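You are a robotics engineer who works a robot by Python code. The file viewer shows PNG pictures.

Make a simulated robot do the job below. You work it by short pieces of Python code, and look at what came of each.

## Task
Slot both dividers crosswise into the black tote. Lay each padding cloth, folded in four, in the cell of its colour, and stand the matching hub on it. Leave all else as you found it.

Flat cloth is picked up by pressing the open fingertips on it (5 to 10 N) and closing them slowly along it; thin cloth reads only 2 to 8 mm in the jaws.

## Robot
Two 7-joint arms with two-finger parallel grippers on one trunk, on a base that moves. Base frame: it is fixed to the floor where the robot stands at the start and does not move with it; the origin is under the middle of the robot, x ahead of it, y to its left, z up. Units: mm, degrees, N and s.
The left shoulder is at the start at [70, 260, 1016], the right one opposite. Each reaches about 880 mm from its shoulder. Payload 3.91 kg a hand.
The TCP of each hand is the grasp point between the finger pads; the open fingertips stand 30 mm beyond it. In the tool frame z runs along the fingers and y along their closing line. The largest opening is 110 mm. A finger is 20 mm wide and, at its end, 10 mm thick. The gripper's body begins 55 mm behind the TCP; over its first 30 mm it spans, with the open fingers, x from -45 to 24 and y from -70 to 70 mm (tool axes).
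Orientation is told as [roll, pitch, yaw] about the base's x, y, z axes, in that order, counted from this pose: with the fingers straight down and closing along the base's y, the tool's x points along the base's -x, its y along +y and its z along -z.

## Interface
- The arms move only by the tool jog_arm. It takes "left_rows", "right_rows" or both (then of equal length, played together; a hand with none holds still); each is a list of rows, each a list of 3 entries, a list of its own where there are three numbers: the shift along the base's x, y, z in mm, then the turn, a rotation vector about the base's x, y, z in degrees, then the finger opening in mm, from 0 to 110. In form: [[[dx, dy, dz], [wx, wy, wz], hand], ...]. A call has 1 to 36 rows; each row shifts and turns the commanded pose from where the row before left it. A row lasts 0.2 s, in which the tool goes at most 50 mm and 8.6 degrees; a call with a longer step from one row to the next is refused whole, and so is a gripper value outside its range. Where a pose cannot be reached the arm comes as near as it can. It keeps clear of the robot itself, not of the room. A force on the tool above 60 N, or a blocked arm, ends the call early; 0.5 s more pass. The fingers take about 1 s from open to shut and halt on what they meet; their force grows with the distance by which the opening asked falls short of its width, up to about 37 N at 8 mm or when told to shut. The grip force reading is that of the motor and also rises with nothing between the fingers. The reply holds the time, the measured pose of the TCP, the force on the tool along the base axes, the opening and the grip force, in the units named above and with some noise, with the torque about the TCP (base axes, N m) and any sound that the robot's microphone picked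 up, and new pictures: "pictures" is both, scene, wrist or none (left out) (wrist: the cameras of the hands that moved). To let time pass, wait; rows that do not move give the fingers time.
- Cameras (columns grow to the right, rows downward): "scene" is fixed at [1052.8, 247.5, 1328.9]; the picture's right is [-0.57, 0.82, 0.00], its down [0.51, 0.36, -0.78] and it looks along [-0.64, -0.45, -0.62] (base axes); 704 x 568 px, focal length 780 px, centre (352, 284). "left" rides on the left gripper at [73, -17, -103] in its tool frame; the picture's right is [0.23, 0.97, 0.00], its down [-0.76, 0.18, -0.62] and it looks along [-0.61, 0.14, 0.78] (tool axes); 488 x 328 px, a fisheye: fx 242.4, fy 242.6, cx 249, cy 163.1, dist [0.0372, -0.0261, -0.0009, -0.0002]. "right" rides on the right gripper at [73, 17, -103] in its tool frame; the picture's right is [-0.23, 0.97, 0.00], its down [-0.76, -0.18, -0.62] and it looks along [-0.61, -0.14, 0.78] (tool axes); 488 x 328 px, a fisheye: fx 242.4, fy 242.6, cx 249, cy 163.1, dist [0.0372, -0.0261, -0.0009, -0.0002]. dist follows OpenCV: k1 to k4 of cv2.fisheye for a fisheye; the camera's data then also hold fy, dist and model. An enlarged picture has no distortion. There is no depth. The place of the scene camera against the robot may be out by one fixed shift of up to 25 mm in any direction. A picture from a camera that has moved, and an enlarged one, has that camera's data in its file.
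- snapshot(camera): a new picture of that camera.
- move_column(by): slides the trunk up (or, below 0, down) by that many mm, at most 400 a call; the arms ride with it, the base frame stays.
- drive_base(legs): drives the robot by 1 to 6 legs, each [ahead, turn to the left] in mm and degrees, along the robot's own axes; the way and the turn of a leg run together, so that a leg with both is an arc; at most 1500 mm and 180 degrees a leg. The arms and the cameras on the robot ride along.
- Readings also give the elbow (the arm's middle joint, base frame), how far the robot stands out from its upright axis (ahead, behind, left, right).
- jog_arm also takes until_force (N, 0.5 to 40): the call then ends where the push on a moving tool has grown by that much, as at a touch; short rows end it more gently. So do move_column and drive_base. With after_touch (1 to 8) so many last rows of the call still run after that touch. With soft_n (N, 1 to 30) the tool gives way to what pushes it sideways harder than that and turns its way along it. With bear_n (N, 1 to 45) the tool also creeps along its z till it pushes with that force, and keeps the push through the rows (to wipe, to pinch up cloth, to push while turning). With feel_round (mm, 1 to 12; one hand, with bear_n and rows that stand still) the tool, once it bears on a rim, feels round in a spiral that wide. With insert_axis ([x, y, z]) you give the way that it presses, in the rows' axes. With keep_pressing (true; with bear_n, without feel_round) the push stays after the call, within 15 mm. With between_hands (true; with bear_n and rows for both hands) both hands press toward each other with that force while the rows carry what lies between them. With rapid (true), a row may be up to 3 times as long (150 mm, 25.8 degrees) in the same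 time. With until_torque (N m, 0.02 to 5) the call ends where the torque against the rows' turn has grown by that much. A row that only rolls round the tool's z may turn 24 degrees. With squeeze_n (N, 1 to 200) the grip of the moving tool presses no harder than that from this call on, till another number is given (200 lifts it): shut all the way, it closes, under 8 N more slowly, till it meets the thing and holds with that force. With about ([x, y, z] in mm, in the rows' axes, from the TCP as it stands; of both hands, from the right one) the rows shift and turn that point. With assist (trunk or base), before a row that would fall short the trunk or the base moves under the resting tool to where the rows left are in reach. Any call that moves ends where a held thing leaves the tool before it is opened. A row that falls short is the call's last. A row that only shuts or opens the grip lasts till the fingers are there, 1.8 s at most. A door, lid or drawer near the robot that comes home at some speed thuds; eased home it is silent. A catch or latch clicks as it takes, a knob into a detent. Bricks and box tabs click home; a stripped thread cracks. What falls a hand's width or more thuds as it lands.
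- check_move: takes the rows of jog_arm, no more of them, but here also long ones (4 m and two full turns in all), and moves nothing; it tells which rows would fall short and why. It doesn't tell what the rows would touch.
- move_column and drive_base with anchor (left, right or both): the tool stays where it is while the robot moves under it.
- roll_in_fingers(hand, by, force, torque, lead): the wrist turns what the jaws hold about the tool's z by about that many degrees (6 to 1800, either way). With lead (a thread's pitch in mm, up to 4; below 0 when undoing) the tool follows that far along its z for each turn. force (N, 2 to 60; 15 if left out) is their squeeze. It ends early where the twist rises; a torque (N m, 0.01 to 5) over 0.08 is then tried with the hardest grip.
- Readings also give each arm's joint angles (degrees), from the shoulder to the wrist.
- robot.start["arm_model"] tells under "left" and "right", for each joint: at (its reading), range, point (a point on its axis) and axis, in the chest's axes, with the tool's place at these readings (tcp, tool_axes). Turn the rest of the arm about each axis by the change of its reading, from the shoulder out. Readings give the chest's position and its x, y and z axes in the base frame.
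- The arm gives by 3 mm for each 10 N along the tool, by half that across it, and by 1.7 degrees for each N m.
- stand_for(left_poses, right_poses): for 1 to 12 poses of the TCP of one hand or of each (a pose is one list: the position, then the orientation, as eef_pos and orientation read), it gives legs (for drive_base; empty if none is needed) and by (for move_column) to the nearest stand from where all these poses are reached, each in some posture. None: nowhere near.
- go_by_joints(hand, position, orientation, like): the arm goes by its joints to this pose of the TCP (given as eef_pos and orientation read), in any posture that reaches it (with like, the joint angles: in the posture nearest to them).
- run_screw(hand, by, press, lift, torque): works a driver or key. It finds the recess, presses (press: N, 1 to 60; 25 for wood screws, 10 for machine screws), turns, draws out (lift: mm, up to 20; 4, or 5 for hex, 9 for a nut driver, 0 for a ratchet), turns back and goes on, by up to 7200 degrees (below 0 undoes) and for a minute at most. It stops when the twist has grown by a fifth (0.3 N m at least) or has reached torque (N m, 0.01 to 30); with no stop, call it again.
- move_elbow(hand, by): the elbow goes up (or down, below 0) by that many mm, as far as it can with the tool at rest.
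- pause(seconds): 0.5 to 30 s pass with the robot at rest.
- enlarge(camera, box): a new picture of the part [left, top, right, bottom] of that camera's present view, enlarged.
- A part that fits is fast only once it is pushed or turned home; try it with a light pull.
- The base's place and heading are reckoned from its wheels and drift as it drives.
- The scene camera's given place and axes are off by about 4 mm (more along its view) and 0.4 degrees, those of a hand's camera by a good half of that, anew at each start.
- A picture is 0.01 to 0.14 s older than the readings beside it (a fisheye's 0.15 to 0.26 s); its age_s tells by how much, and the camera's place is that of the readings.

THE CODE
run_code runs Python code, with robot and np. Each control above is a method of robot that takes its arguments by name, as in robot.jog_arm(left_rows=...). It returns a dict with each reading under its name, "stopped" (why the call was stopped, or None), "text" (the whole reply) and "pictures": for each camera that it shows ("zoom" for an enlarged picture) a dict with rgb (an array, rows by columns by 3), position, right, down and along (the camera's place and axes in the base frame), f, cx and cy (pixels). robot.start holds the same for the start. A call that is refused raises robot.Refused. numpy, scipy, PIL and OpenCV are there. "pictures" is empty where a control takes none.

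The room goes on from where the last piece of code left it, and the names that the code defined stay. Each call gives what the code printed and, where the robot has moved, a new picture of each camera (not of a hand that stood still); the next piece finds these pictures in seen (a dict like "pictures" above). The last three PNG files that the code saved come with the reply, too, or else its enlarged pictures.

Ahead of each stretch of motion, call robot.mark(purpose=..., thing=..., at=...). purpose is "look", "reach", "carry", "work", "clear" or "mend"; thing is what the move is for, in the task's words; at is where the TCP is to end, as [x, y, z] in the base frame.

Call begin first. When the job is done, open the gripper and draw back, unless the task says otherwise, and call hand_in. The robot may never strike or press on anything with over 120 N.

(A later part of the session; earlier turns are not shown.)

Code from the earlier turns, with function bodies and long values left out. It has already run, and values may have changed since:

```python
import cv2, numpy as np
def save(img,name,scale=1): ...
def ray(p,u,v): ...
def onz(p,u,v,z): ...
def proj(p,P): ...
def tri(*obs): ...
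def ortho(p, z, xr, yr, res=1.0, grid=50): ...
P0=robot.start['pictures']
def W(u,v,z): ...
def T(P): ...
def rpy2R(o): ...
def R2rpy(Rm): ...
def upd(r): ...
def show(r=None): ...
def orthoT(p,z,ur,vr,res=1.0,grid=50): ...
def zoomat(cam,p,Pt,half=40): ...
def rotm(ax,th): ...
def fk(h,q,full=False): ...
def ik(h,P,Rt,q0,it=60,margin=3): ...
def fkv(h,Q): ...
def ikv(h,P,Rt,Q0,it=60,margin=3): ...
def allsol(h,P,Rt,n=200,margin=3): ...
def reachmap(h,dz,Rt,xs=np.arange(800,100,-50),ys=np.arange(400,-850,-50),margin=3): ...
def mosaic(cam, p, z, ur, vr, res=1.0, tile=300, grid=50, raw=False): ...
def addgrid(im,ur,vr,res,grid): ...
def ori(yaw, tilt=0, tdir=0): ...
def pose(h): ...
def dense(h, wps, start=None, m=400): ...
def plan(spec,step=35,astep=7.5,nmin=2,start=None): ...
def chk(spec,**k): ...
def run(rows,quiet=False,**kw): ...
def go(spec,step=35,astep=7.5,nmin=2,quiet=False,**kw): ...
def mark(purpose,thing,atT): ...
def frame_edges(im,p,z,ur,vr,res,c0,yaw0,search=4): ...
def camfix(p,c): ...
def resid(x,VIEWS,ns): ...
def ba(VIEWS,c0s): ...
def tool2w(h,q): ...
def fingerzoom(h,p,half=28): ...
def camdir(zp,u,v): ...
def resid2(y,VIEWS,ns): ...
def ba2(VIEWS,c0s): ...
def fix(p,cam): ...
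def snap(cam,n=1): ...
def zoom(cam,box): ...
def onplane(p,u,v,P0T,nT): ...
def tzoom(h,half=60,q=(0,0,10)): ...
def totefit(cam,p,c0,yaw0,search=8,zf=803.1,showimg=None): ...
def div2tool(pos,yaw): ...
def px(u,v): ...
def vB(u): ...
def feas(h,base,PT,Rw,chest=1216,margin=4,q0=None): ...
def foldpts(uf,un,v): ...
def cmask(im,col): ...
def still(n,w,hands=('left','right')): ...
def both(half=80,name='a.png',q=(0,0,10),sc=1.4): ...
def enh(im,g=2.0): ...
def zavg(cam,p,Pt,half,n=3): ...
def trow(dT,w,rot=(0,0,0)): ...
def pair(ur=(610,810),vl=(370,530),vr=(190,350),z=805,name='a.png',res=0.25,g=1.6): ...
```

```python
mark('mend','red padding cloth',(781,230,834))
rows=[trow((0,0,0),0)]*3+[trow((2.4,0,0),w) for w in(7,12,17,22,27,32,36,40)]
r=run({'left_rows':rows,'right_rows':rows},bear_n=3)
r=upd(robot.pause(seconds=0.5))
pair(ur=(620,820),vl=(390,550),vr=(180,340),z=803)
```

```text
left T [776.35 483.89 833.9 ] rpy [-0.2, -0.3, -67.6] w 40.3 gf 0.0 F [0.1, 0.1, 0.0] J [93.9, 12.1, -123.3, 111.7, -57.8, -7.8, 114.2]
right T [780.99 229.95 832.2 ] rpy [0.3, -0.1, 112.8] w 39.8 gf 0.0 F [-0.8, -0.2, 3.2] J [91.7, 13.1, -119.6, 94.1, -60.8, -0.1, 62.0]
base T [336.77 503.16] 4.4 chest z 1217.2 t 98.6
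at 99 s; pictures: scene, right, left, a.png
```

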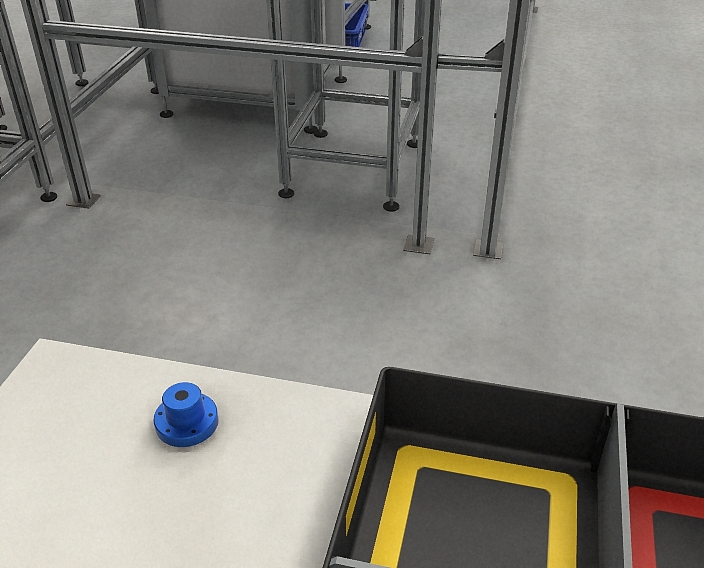

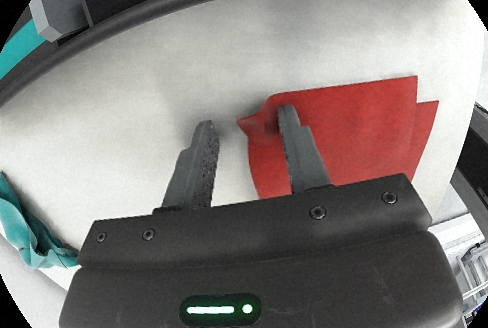

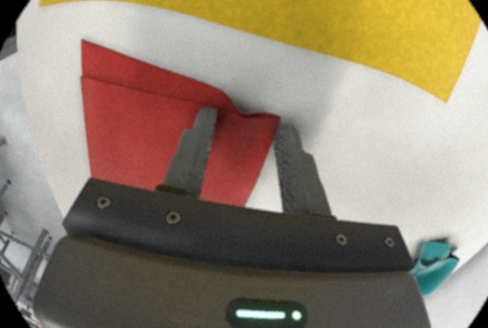

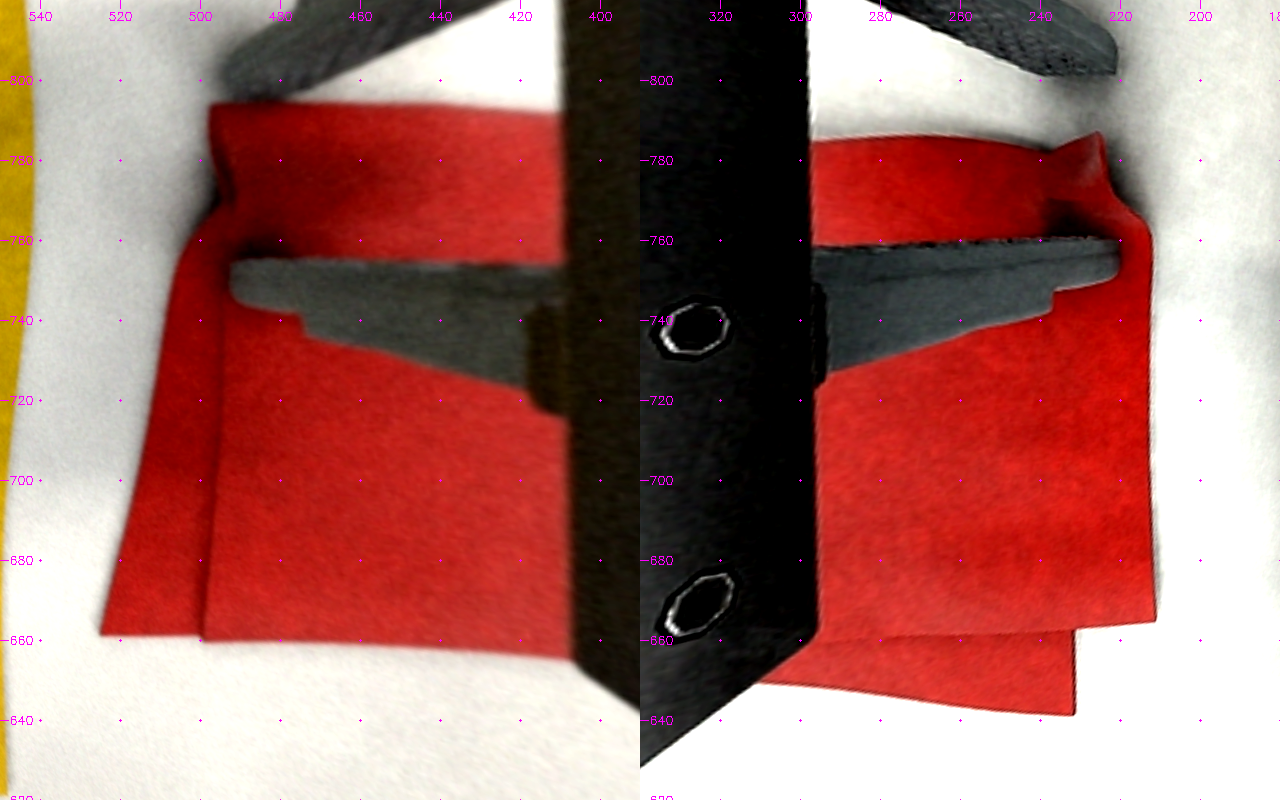

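```python
mark('reach','red padding cloth',(725,358,940))
spec={'right':[((781,230,870),None,40),((760,290,935),ori(135),44),((735,358,945),ori(180),44)],'left':[((776,484,870),None,40),((770,540,930),None,60),((740,600,990),ori(-90,15,-90),80)]}
chk(spec)
r=go(spec,step=30)
r=upd(robot.pause(seconds=0.5))
CR=snap('right');CL=snap('left')
m=mosaic('right',CR,803,(610,830),(180,550),0.33,200,raw=True);save(addgrid(enh(m,1.5),(610,830),(180,550),0.33,20),'a.png')
m=mosaic('left',CL,803,(610,830),(180,550),0.33,200,raw=True);save(addgrid(enh(m,1.5),(610,830),(180,550),0.33,20),'b.png')
```

```text
13 rows: left hand would fall short: row 13 (row 13: joint 3, 4 at its end (1 is at the shoulder); short by 6.0 mm and 1.0 degrees; the last pose is in reach with the trunk moved by 50.0 mm; with assist the robot looks for a place from which the rows are in reach)
left T [744.24 596.73 986.7 ] rpy [-0.1, -14.3, -68.4] w 78.3 gf 0.1 F [-0.3, 0.0, 0.3] J [130.5, 31.0, -146.8, 143.7, -30.7, -7.2, 110.3]
right T [735.36 357.28 943.8 ] rpy [-0.2, 0.0, -158.6] w 42.6 gf 0.0 F [0.1, -0.1, 0.1] J [107.8, -0.7, -115.4, 109.8, -60.0, 8.5, 1.8]
base T [336.77 503.16] 4.4 chest z 1217.3 t 102.8
at 103 s; pictures: scene, right, left, a.png, b.png
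```

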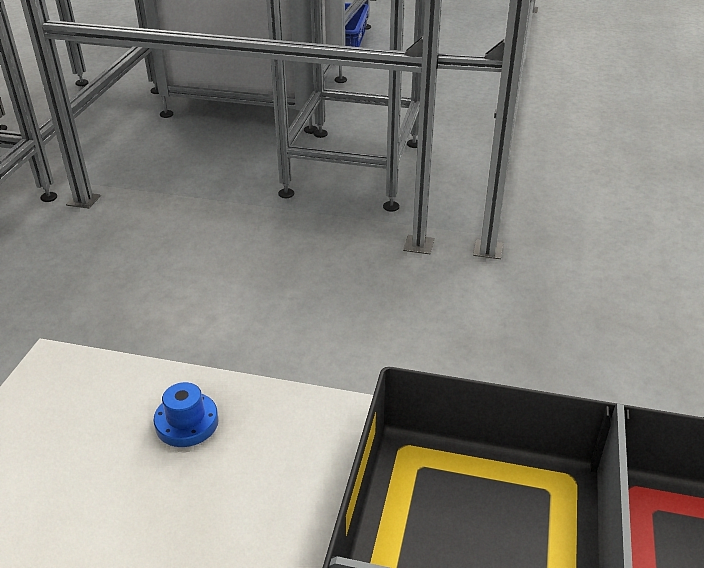

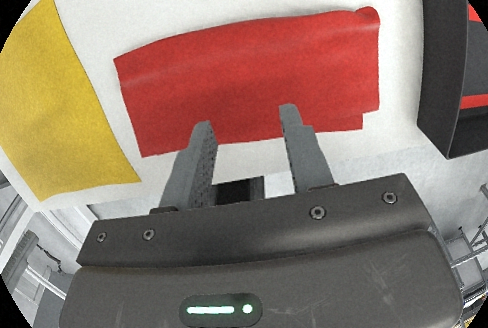

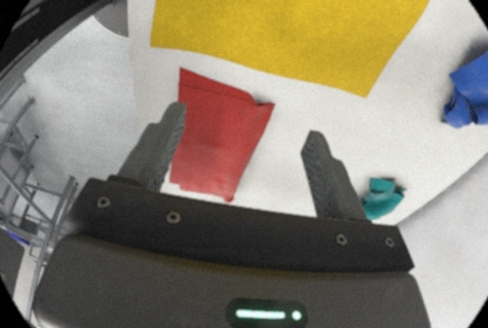

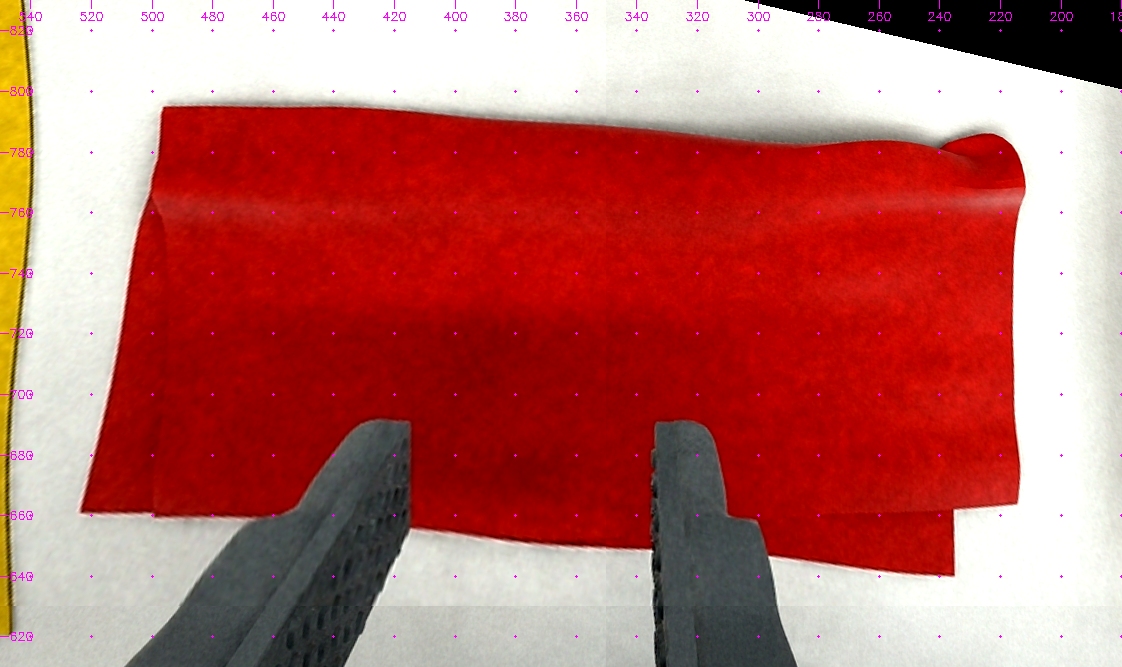

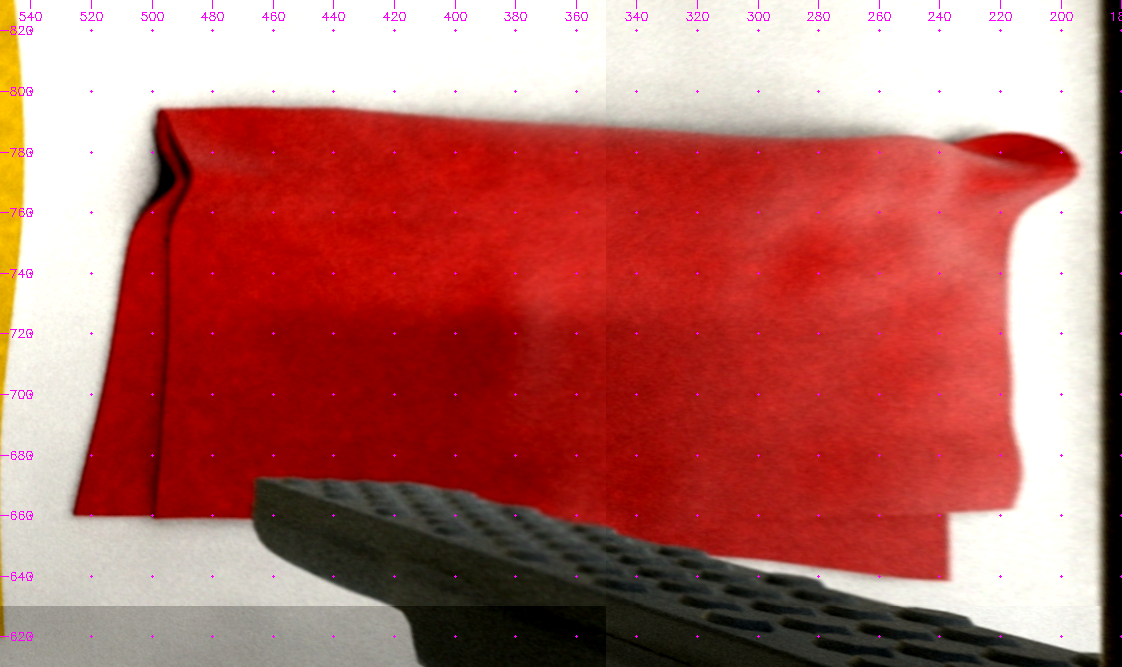

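```python
gR=np.array([721.,361,837])
mark('reach','red padding cloth',gR)
r=go({'right':[(gR,ori(182),50)]},step=30,quiet=True)
mark('work','red padding cloth',gR)
r=run(still(0,[50,50,50,50,44,38,32,26,20,15,10,5,0,0],('right',)),bear_n=8)
CL=snap('left')
a=zoomat('left',CL,(721,361,815),60);b=tzoom('right',100,(0,0,30));save(np.hstack([a['rgb'],b['rgb']]),'a.png',1.4)
```

```text
left T [743.45 596.94 987.  ] rpy [0.0, -14.4, -68.5] w 78.3 gf 0.0 F [0.3, -0.1, 0.0] J [130.4, 31.0, -146.7, 143.7, -30.7, -7.2, 110.3]
right T [721.33 361.23 831.8 ] rpy [0.0, 0.3, -156.4] w 9.6 gf 32.6 F [0.3, -1.2, 7.8] J [94.7, -4.1, -123.8, 104.4, -55.8, -3.7, -3.2]
base T [336.77 503.16] 4.4 chest z 1217.7 t 109.7
at 110 s; pictures: scene, right, a.png
```

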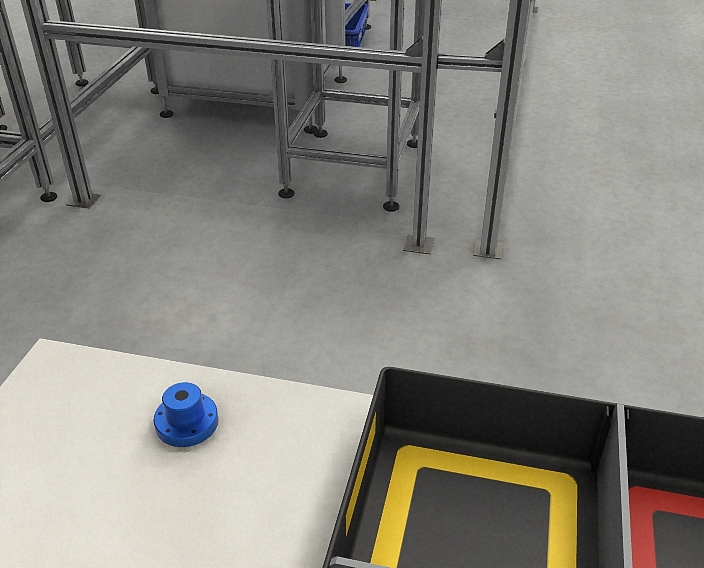

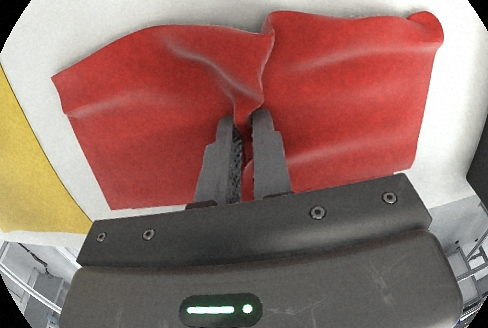

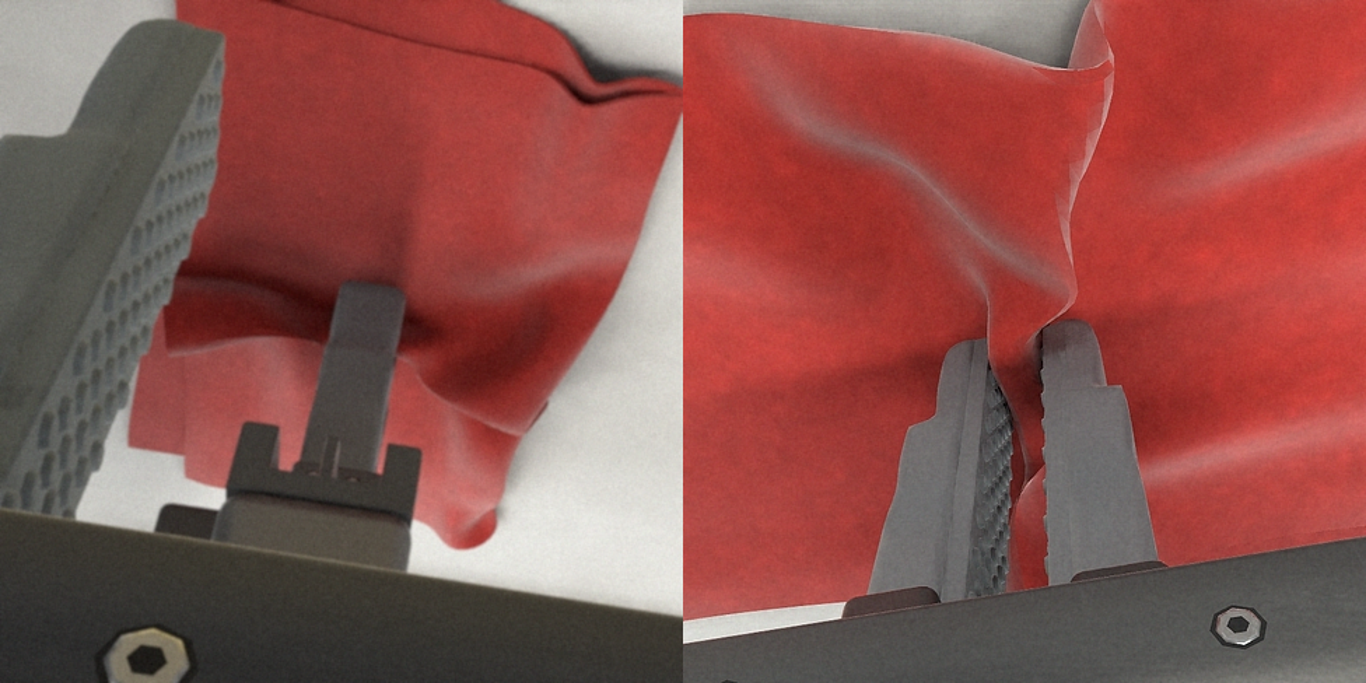

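```python
mark('carry','red padding cloth',(730,350,1010))
r=go({'right':[((721,361,900),None,0),((735,350,1010),None,0)]},step=22)
r=upd(robot.pause(seconds=0.5))
CL=snap('left')
a=zoomat('left',CL,(735,350,880),70);b=tzoom('right',100,(0,0,60));save(np.hstack([a['rgb'],b['rgb']]),'a.png',1.4)
```

```text
left T [743.86 596.88 986.7 ] rpy [-0.1, -14.3, -68.5] w 78.3 gf 0.0 F [0.2, 0.0, 0.3] J [130.2, 31.0, -146.8, 143.7, -30.7, -7.4, 110.2]
right T [ 734.59  350.17 1007.9 ] rpy [0.0, 0.3, -156.4] w 9.6 gf 31.1 F [0.1, 0.0, 0.0] J [114.8, 2.1, -110.9, 112.2, -62.5, 15.4, 0.1]
base T [336.77 503.16] 4.4 chest z 1218.3 t 111.9
at 113 s; pictures: scene, right, a.png
```

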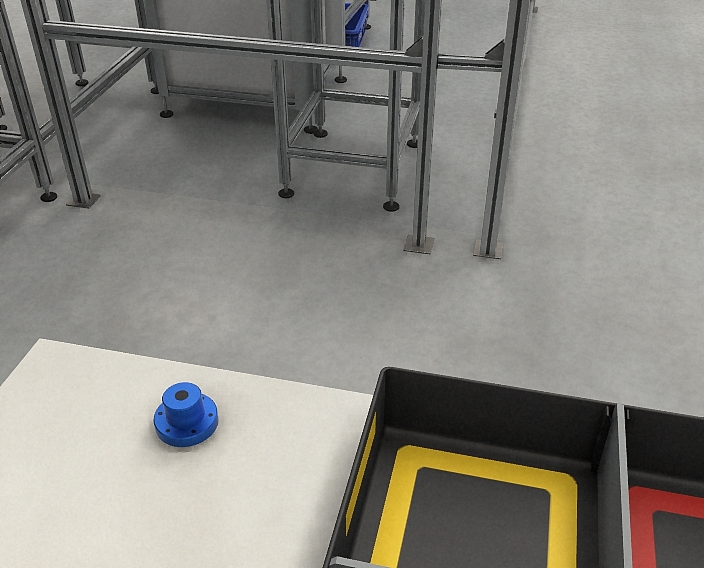

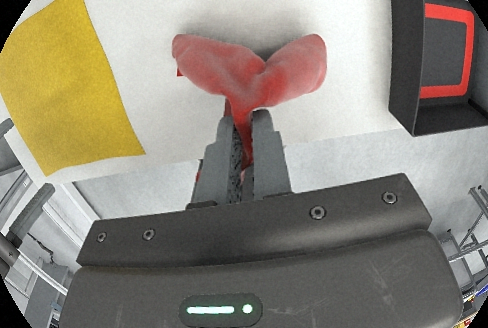

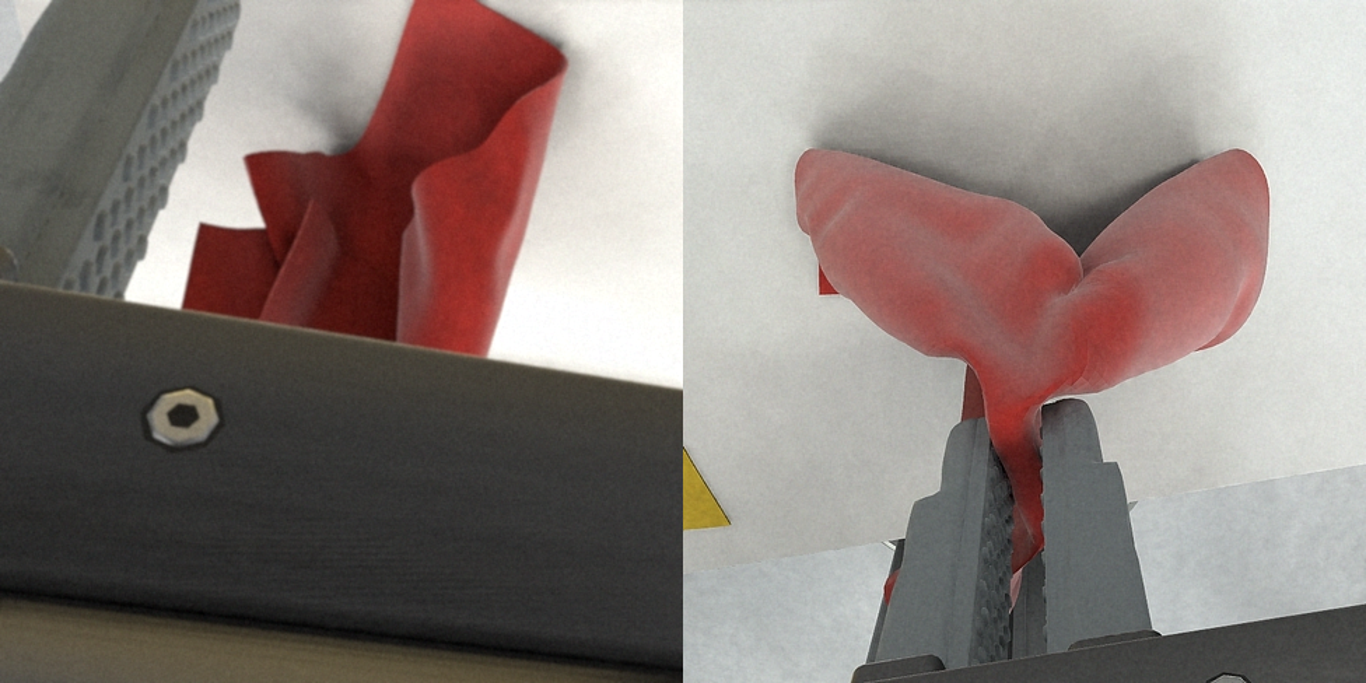

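```python
mark('mend','red padding cloth',(905,335,848))
spec={'right':[((800,345,965),None,0),((870,340,895),None,0),((905,337,848),None,0)]};chk(spec)
r=go(spec,step=20)
r=upd(robot.pause(seconds=0.5))
CL=snap('left');CR=snap('right')
m=mosaic('left',CL,803,(600,1000),(170,560),0.45,200,raw=True);save(addgrid(enh(m,1.4),(600,1000),(170,560),0.45,50),'a.png')
```

```text
7 rows: every row is in reach
left T [743.99 596.94 986.6 ] rpy [0.0, -14.3, -68.5] w 78.3 gf 0.1 F [0.1, -0.2, 0.2] J [130.4, 31.0, -146.7, 143.7, -30.7, -7.2, 110.3]
right T [905.2  336.93 848.5 ] rpy [0.0, 0.3, -156.3] w 9.6 gf 31.6 F [0.1, 0.0, 0.1] J [90.5, -13.7, -125.3, 51.2, -61.2, 21.5, -38.8]
base T [336.77 503.16] 4.4 chest z 1217.1 t 115.9
at 116 s; pictures: scene, right, a.png
```

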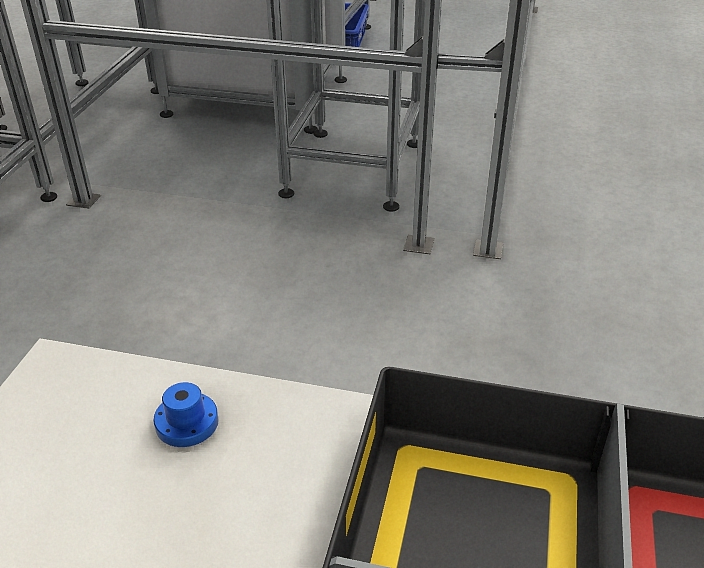

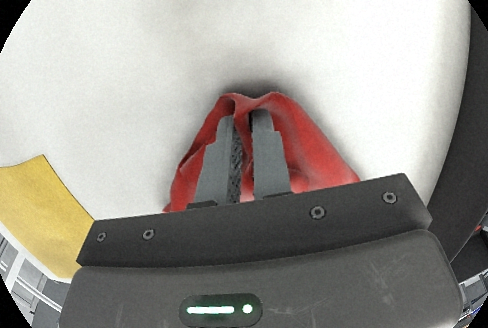

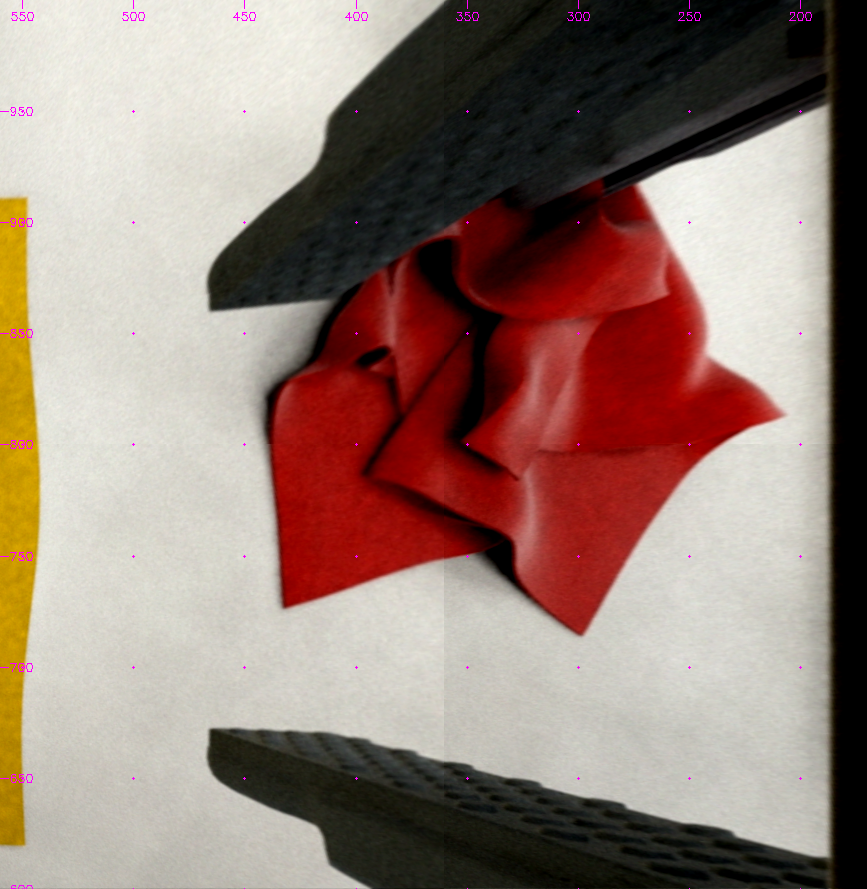

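```python
mark('clear','red padding cloth',(905,337,900))
r=run({'right_rows':[[[0,0,0],[0,0,0],40]]},quiet=True)
mark('reach','red padding cloth',(749,416,836))
spec={'right':[((903,335,905),None,40),((830,270,945),ori(135),40),((760,225,950),ori(90),40)],'left':[((750,570,975),ori(-100,10,-90),70),((755,490,950),ori(-115,4,-90),50),((752,440,930),ori(-128),40)]}
chk(spec)
r=go(spec,step=30)
r=upd(robot.pause(seconds=0.5))
CL=snap('left');CR=snap('right')
UR,VR=(680,960),(190,470)
m=mosaic('right',CR,803,UR,VR,0.4,140,raw=True);m2=mosaic('left',CL,803,UR,VR,0.4,140,raw=True)
save(np.hstack([addgrid(enh(m2,1.4),UR,VR,0.4,20),addgrid(enh(m,1.4),UR,VR,0.4,20)]),'a.png')
```

```text
14 rows: every row is in reach
left T [751.44 439.44 929.6 ] rpy [0.1, -0.1, -106.2] w 39.3 gf 0.1 F [-0.2, -0.2, 0.6] J [111.2, 3.0, -124.5, 117.3, -51.3, 4.8, 88.8]
right T [759.56 224.45 950.1 ] rpy [0.1, 0.0, 111.9] w 40.6 gf 0.0 F [0.1, 0.0, 0.3] J [103.2, 18.6, -111.0, 107.6, -70.3, 7.0, 70.5]
base T [336.77 503.16] 4.4 chest z 1217.8 t 120.9
at 121 s; pictures: scene, right, left, a.png
```

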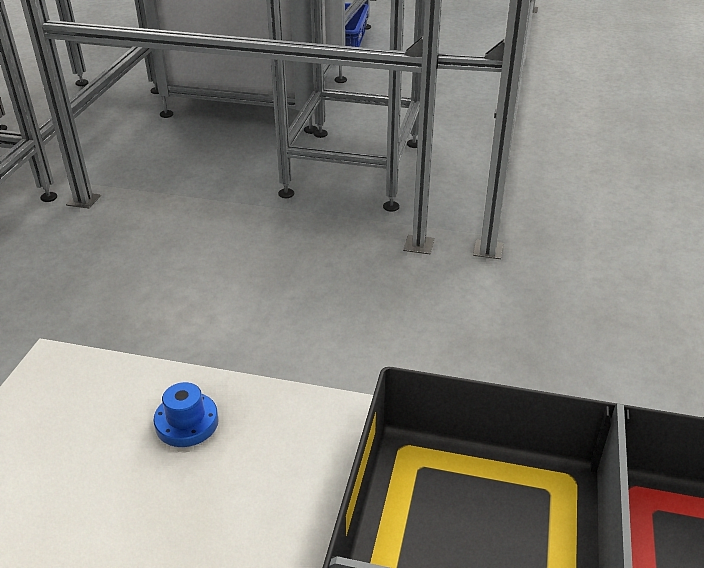

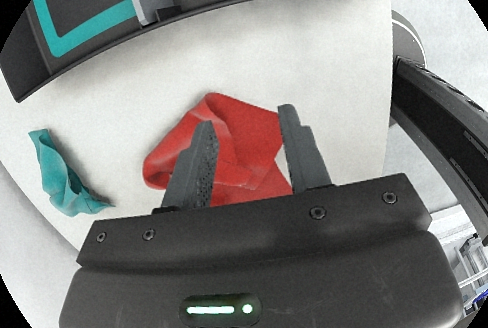

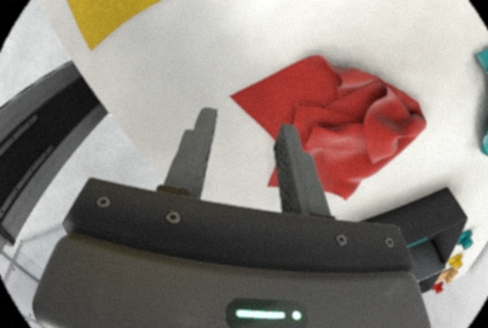

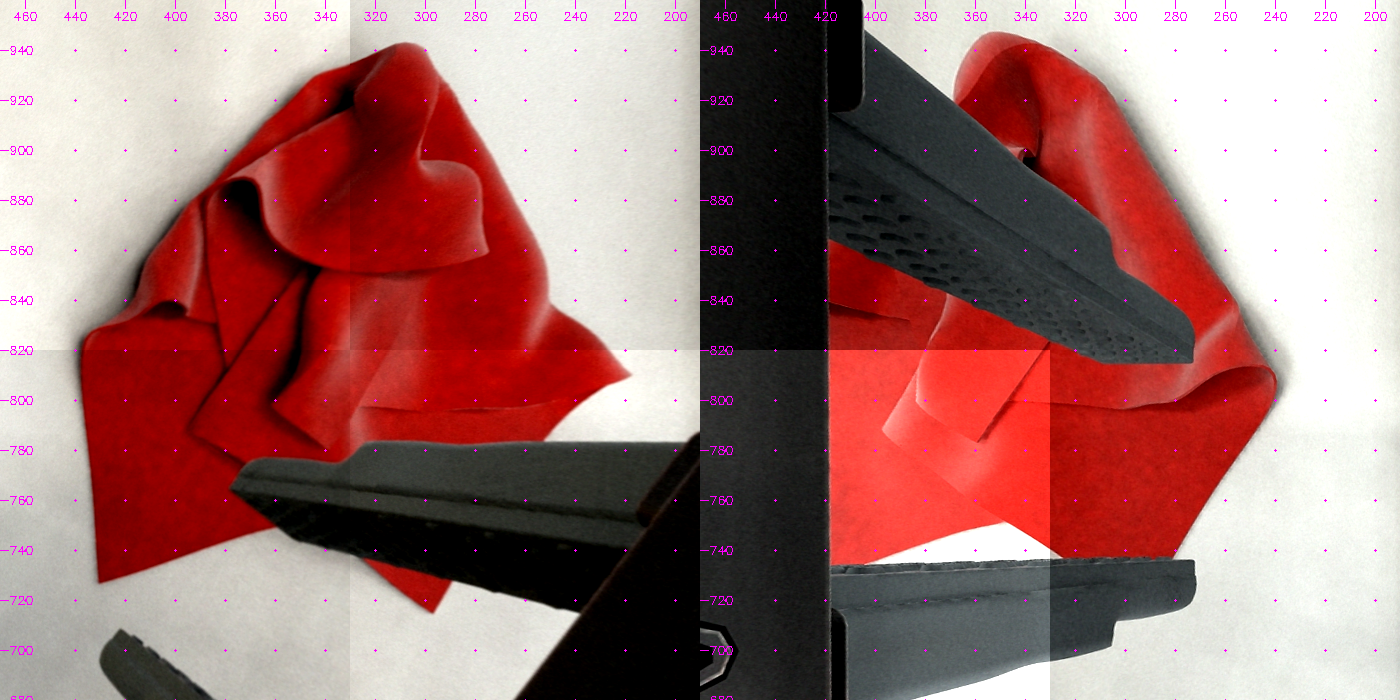

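```python
for sep in(140,130,120,115,110,100):
    print(sep,end=' ');chk({'right':[((742,298,836),ori(90),40)],'left':[((742,298+sep,836),ori(-90),40)]})
chk({'right':[((742,298,836),ori(93),40)],'left':[((749,414,836),ori(-128),40)]})
chk({'right':[((742,298,836),ori(75),40)],'left':[((751,414,836),ori(-105),40)]})
```

```text
140 6 rows: every row is in reach
130 6 rows: every row is in reach
120 6 rows: every row is in reach
115 6 rows: every row is in reach
110 6 rows: every row is in reach
100 6 rows: every row is in reach
4 rows: every row is in reach
4 rows: every row is in reach
at 121 s; pictures: scene
```

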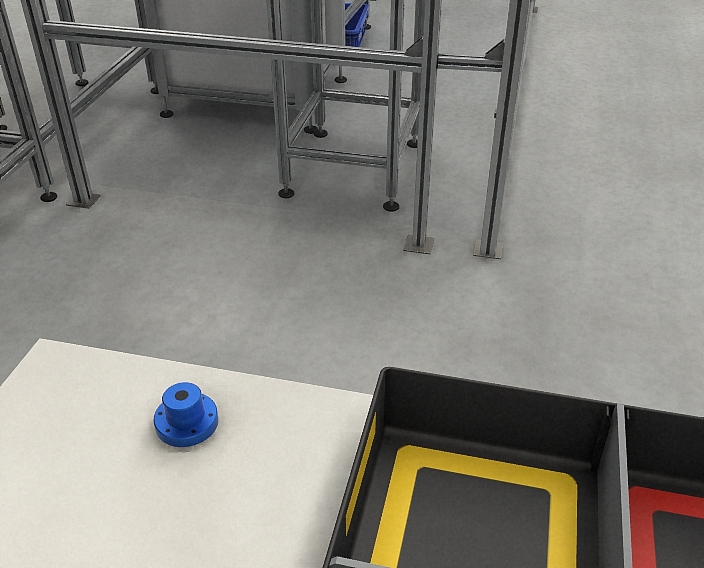

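```python
for sep in(95,90,80,60,20):
    print(sep,end=' ');chk({'right':[((742,298,836),ori(90),40)],'left':[((742,298+sep,836),ori(-90),40)]})
# earlier scene picture of the hand from the side, for its sizes
save(P0['scene']['rgb'][0:300,440:704],'a.png',3)
```

```text
95 6 rows: every row is in reach
90 6 rows: every row is in reach
80 6 rows: left hand would fall short: row 6 (row 6: the arm would meet the other arm; short by 11.0 mm and 4.0 degrees; another posture of the arm reaches the last pose; with assist the robot looks for a place from which the rows are in reach)
right hand would fall short: row 6 (row 6: the arm would meet the other arm; short by 12.0 mm and 0.0 degrees; another posture of the arm reaches the last pose; with assist the robot looks for a place from which the rows are in reach)
60 6 rows: left hand would fall short: row 5, 6 (row 5: the arm would meet the other arm; short by 19.0 mm and 6.0 degrees; another posture of the arm reaches the last pose; with assist the robot looks for a place from which the rows are in reach)
right hand would fall short: row 5, 6 (row 5: the arm would meet the other arm; short by 6.0 mm and 0.0 degrees; another posture of the arm reaches the last pose; with assist the robot looks for a place from which the rows are in reach)
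20 6 rows: left hand would fall short: row 4, 5 (row 4: the arm would meet the other arm; short by 14.0 mm and 3.0 degrees; another posture of the arm reaches the last pose; with assist the robot looks for a place from which the rows are in reach)
right hand would fall short: row 4, 5 (row 4: the arm would meet the other arm; short by 9.0 mm and 0.0 degrees; another posture of the arm reaches the last pose; with assist the robot looks for a place from which the rows are in reach)
at 121 s; pictures: scene, a.png
```

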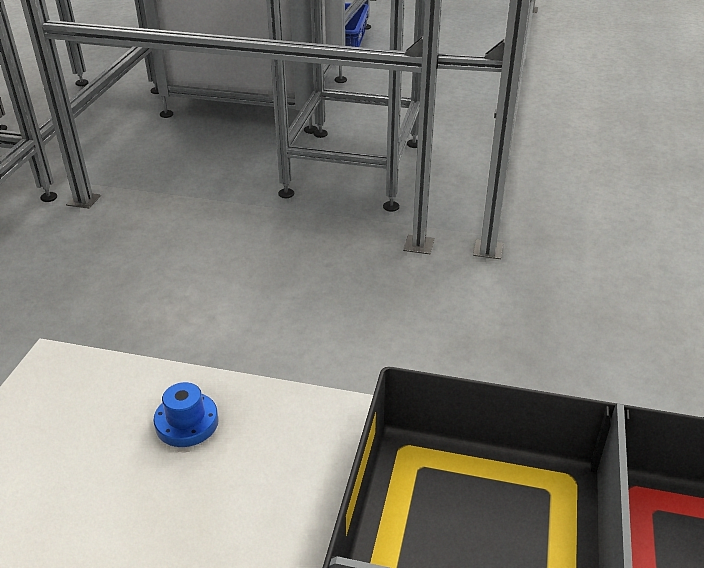

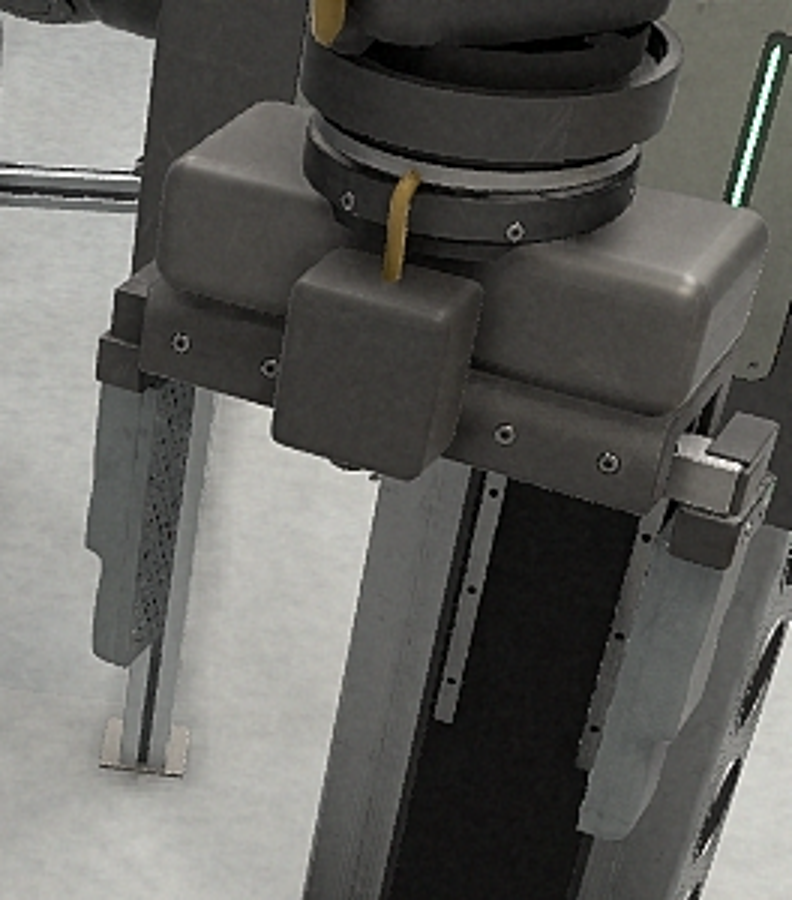

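```python
gR=np.array([743.,301.5,836]);gL=np.array([751.5,414.3,836])
spec={'right':[(gR+[2,-12,40],ori(99),40),(gR,None,40)],'left':[(gL+[0,6,40],ori(-124),40),(gL,None,40)]};chk(spec)
mark('mend','red padding cloth',gR)
r=go(spec,step=28,quiet=True)
def pinch(w,hands=('left','right'),f=7,dw=5):
    ws=[w]*4+list(np.arange(w-dw,2,-dw))+[0,0]
    return run(still(0,ws,hands),bear_n=f)
r=pinch(40)
a,b=both(75,q=(0,0,25))
```

```text
5 rows: every row is in reach
left T [751.32 414.42 831.6 ] rpy [0.3, 0.0, -102.7] w 1.6 gf 37.1 F [0.8, 0.9, 5.1] J [96.5, -1.4, -127.1, 105.2, -52.3, -3.1, 86.4]
right T [742.21 302.3  831.2 ] rpy [-0.4, -0.1, 120.5] w 2.6 gf 37.3 F [-0.8, -1.5, 8.0] J [89.6, 6.9, -116.3, 101.9, -64.0, -5.8, 67.7]
base T [336.77 503.16] 4.4 chest z 1217.7 t 127.7
at 128 s; pictures: scene, right, left, a.png
```

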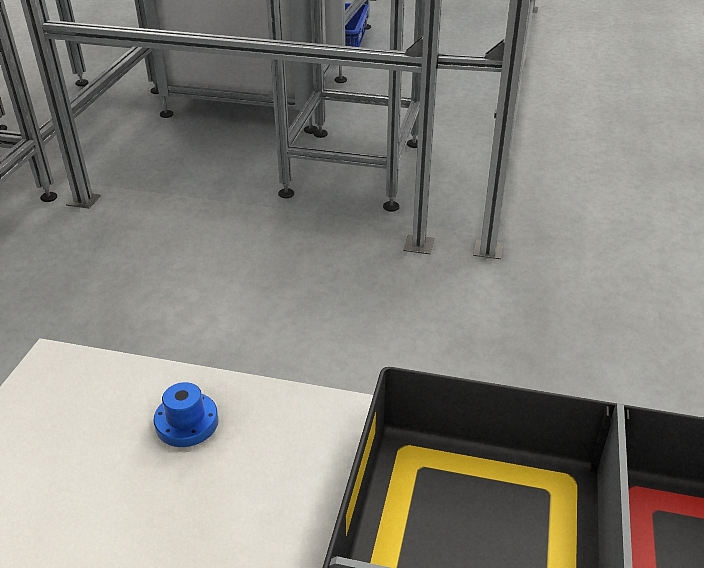

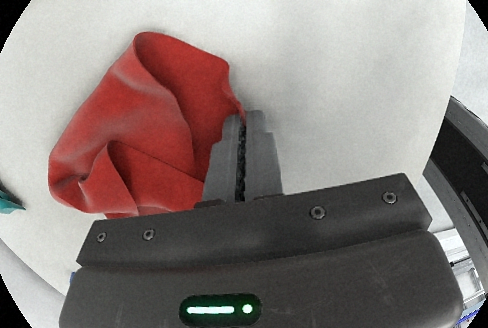

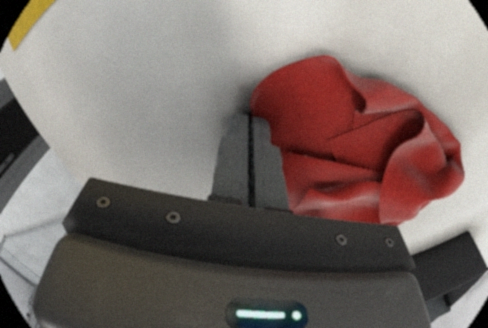

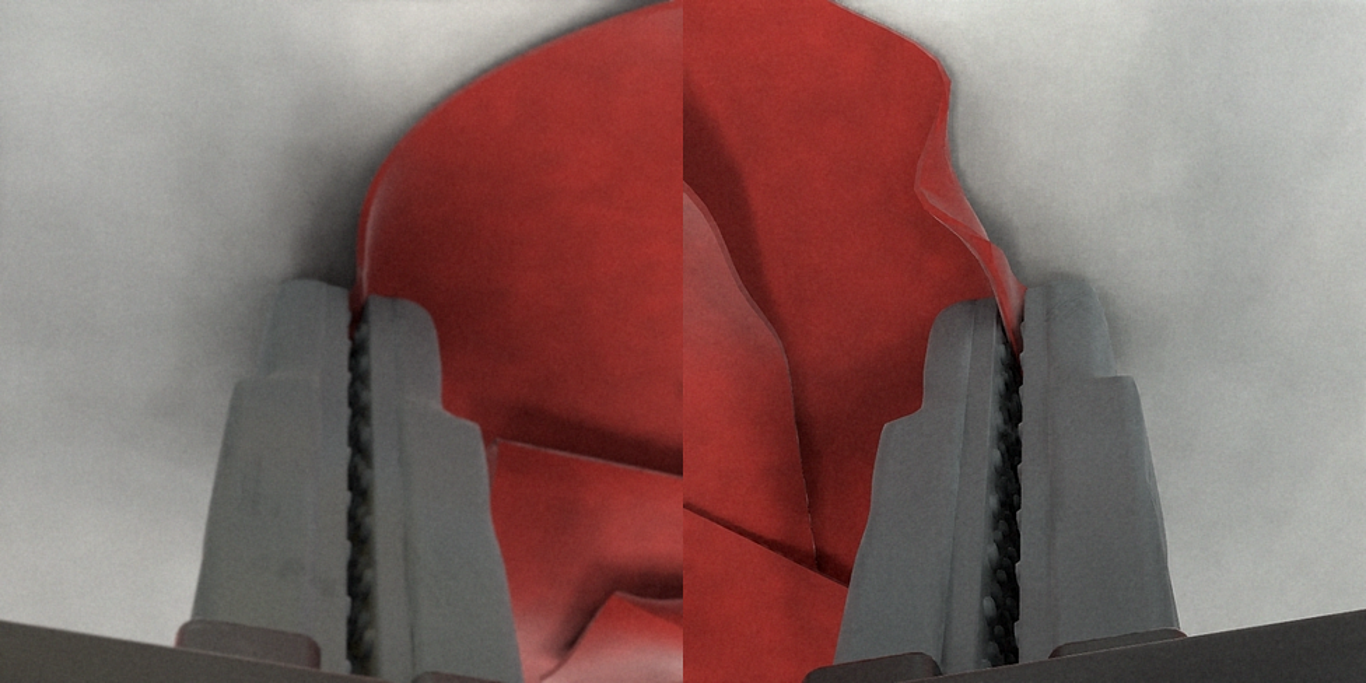

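```python
up={'right':[((765,280,900),ori(99),0),((850,255,1020),ori(95),0),((905,250,1108),ori(95),0)],'left':[((770,450,900),ori(-115),0),((850,480,1020),ori(-100),0),((905,490,1108),ori(-95),0)]}
chk(up)
dn={'right':[((870,250,1075),ori(100),0),((760,250,955),ori(115),0),((650,250,845),ori(135),0)],'left':[((870,490,1075),ori(-100),0),((760,490,955),ori(-115),0),((650,490,845),ori(-135),0)]}
chk({h:up[h]+dn[h] for h in up})
```

```text
10 rows: every row is in reach
21 rows: every row is in reach
at 128 s; pictures: scene
```

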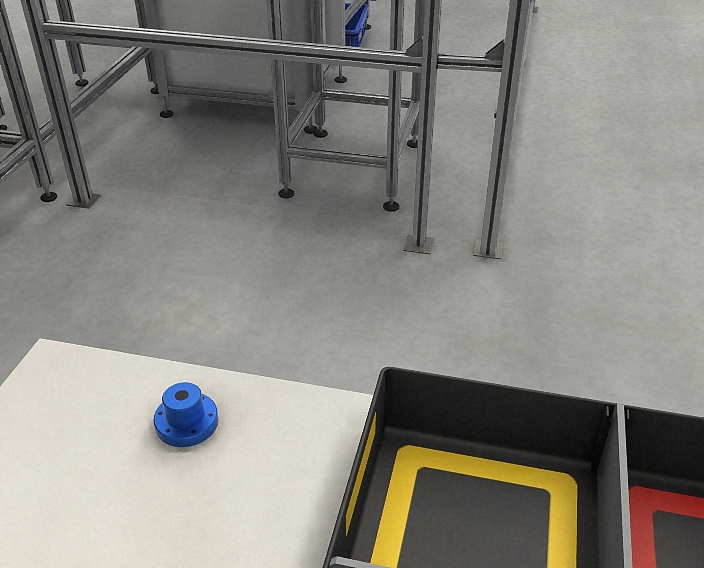

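```python
mark('mend','red padding cloth',(905,250,1108))
r=go(up,step=26)
r=upd(robot.pause(seconds=0.7))
def wide(name='a.png',box=(130,0,370,220)):
    a=zoom('left',box);b=zoom('right',box);save(np.hstack([a['rgb'],b['rgb']]),name,1.4);return a,b
a,b=wide()
```

```text
left T [ 905.79  490.28 1106.8 ] rpy [-0.4, -0.2, -73.3] w 1.3 gf 37.0 F [1.1, -3.1, -0.2] J [126.0, 15.6, -122.3, 93.7, -66.2, 33.4, 87.6]
right T [ 905.76  251.42 1106.5 ] rpy [0.2, -0.3, 116.7] w 2.6 gf 36.7 F [-1.5, 3.0, 0.2] J [119.1, -4.5, -125.8, 60.2, -71.5, 44.0, 40.3]
base T [336.77 503.16] 4.4 chest z 1217.8 t 130.8
at 132 s; pictures: scene, right, left, a.png
```

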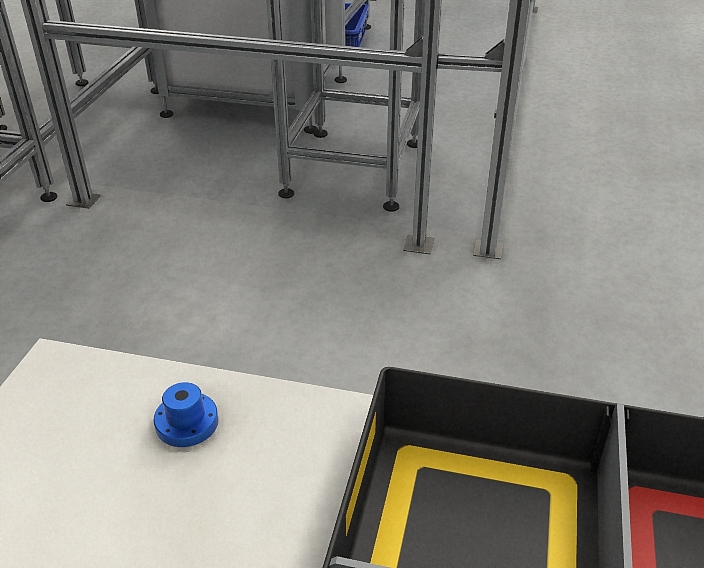

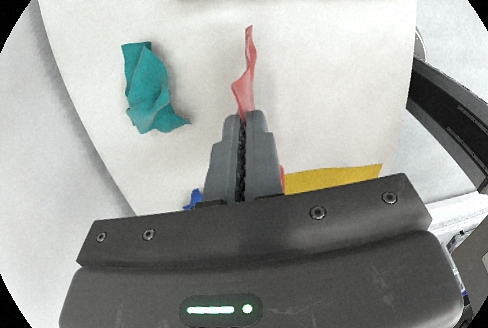

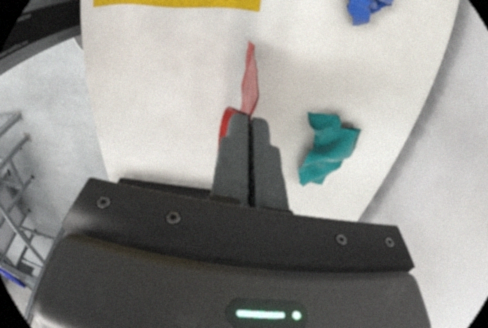

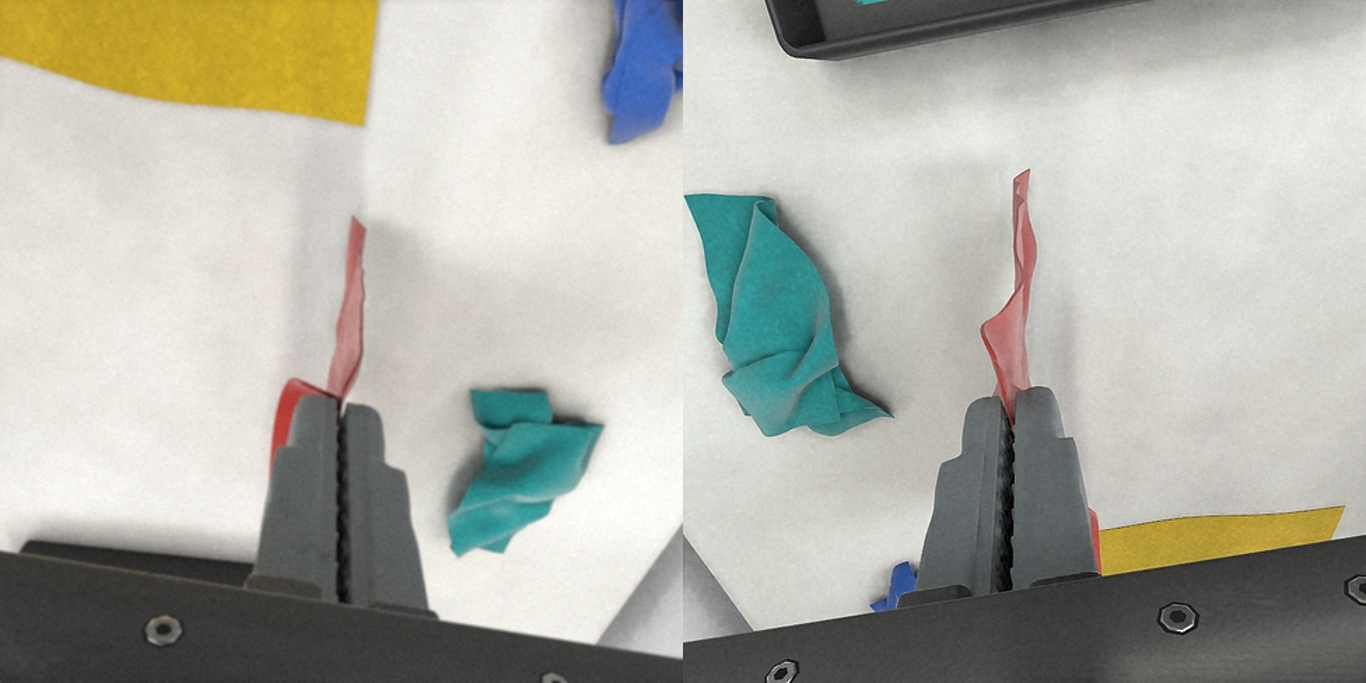

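```python
dn={'right':[((875,253,1088),ori(98),0),((760,253,972),ori(112),0),((660,252,868),ori(130),0),((645,252,840),ori(135),0)],'left':[((875,488,1088),ori(-98),0),((760,488,972),ori(-112),0),((660,489,868),ori(-130),0),((645,489,840),ori(-135),0)]}
chk(dn)
mark('mend','red padding cloth',(645,252,840))
r=go(dn,step=20)
r=upd(robot.pause(seconds=0.5))
a,b=both(110,q=(0,0,25))
```

```text
11 rows: every row is in reach
left T [644.63 489.14 839.2 ] rpy [0.0, 0.6, -113.0] w 1.6 gf 37.4 F [0.9, -0.1, 1.1] J [95.0, -3.4, -126.8, 131.1, -57.9, -19.2, 99.9]
right T [644.38 250.8  839.3 ] rpy [0.0, 0.3, 156.4] w 2.3 gf 36.9 F [0.0, 0.2, 0.3] J [95.2, 14.0, -126.3, 125.5, -57.8, -15.3, 43.5]
base T [336.77 503.16] 4.4 chest z 1216.7 t 137.5
at 138 s; pictures: scene, right, left, a.png
```

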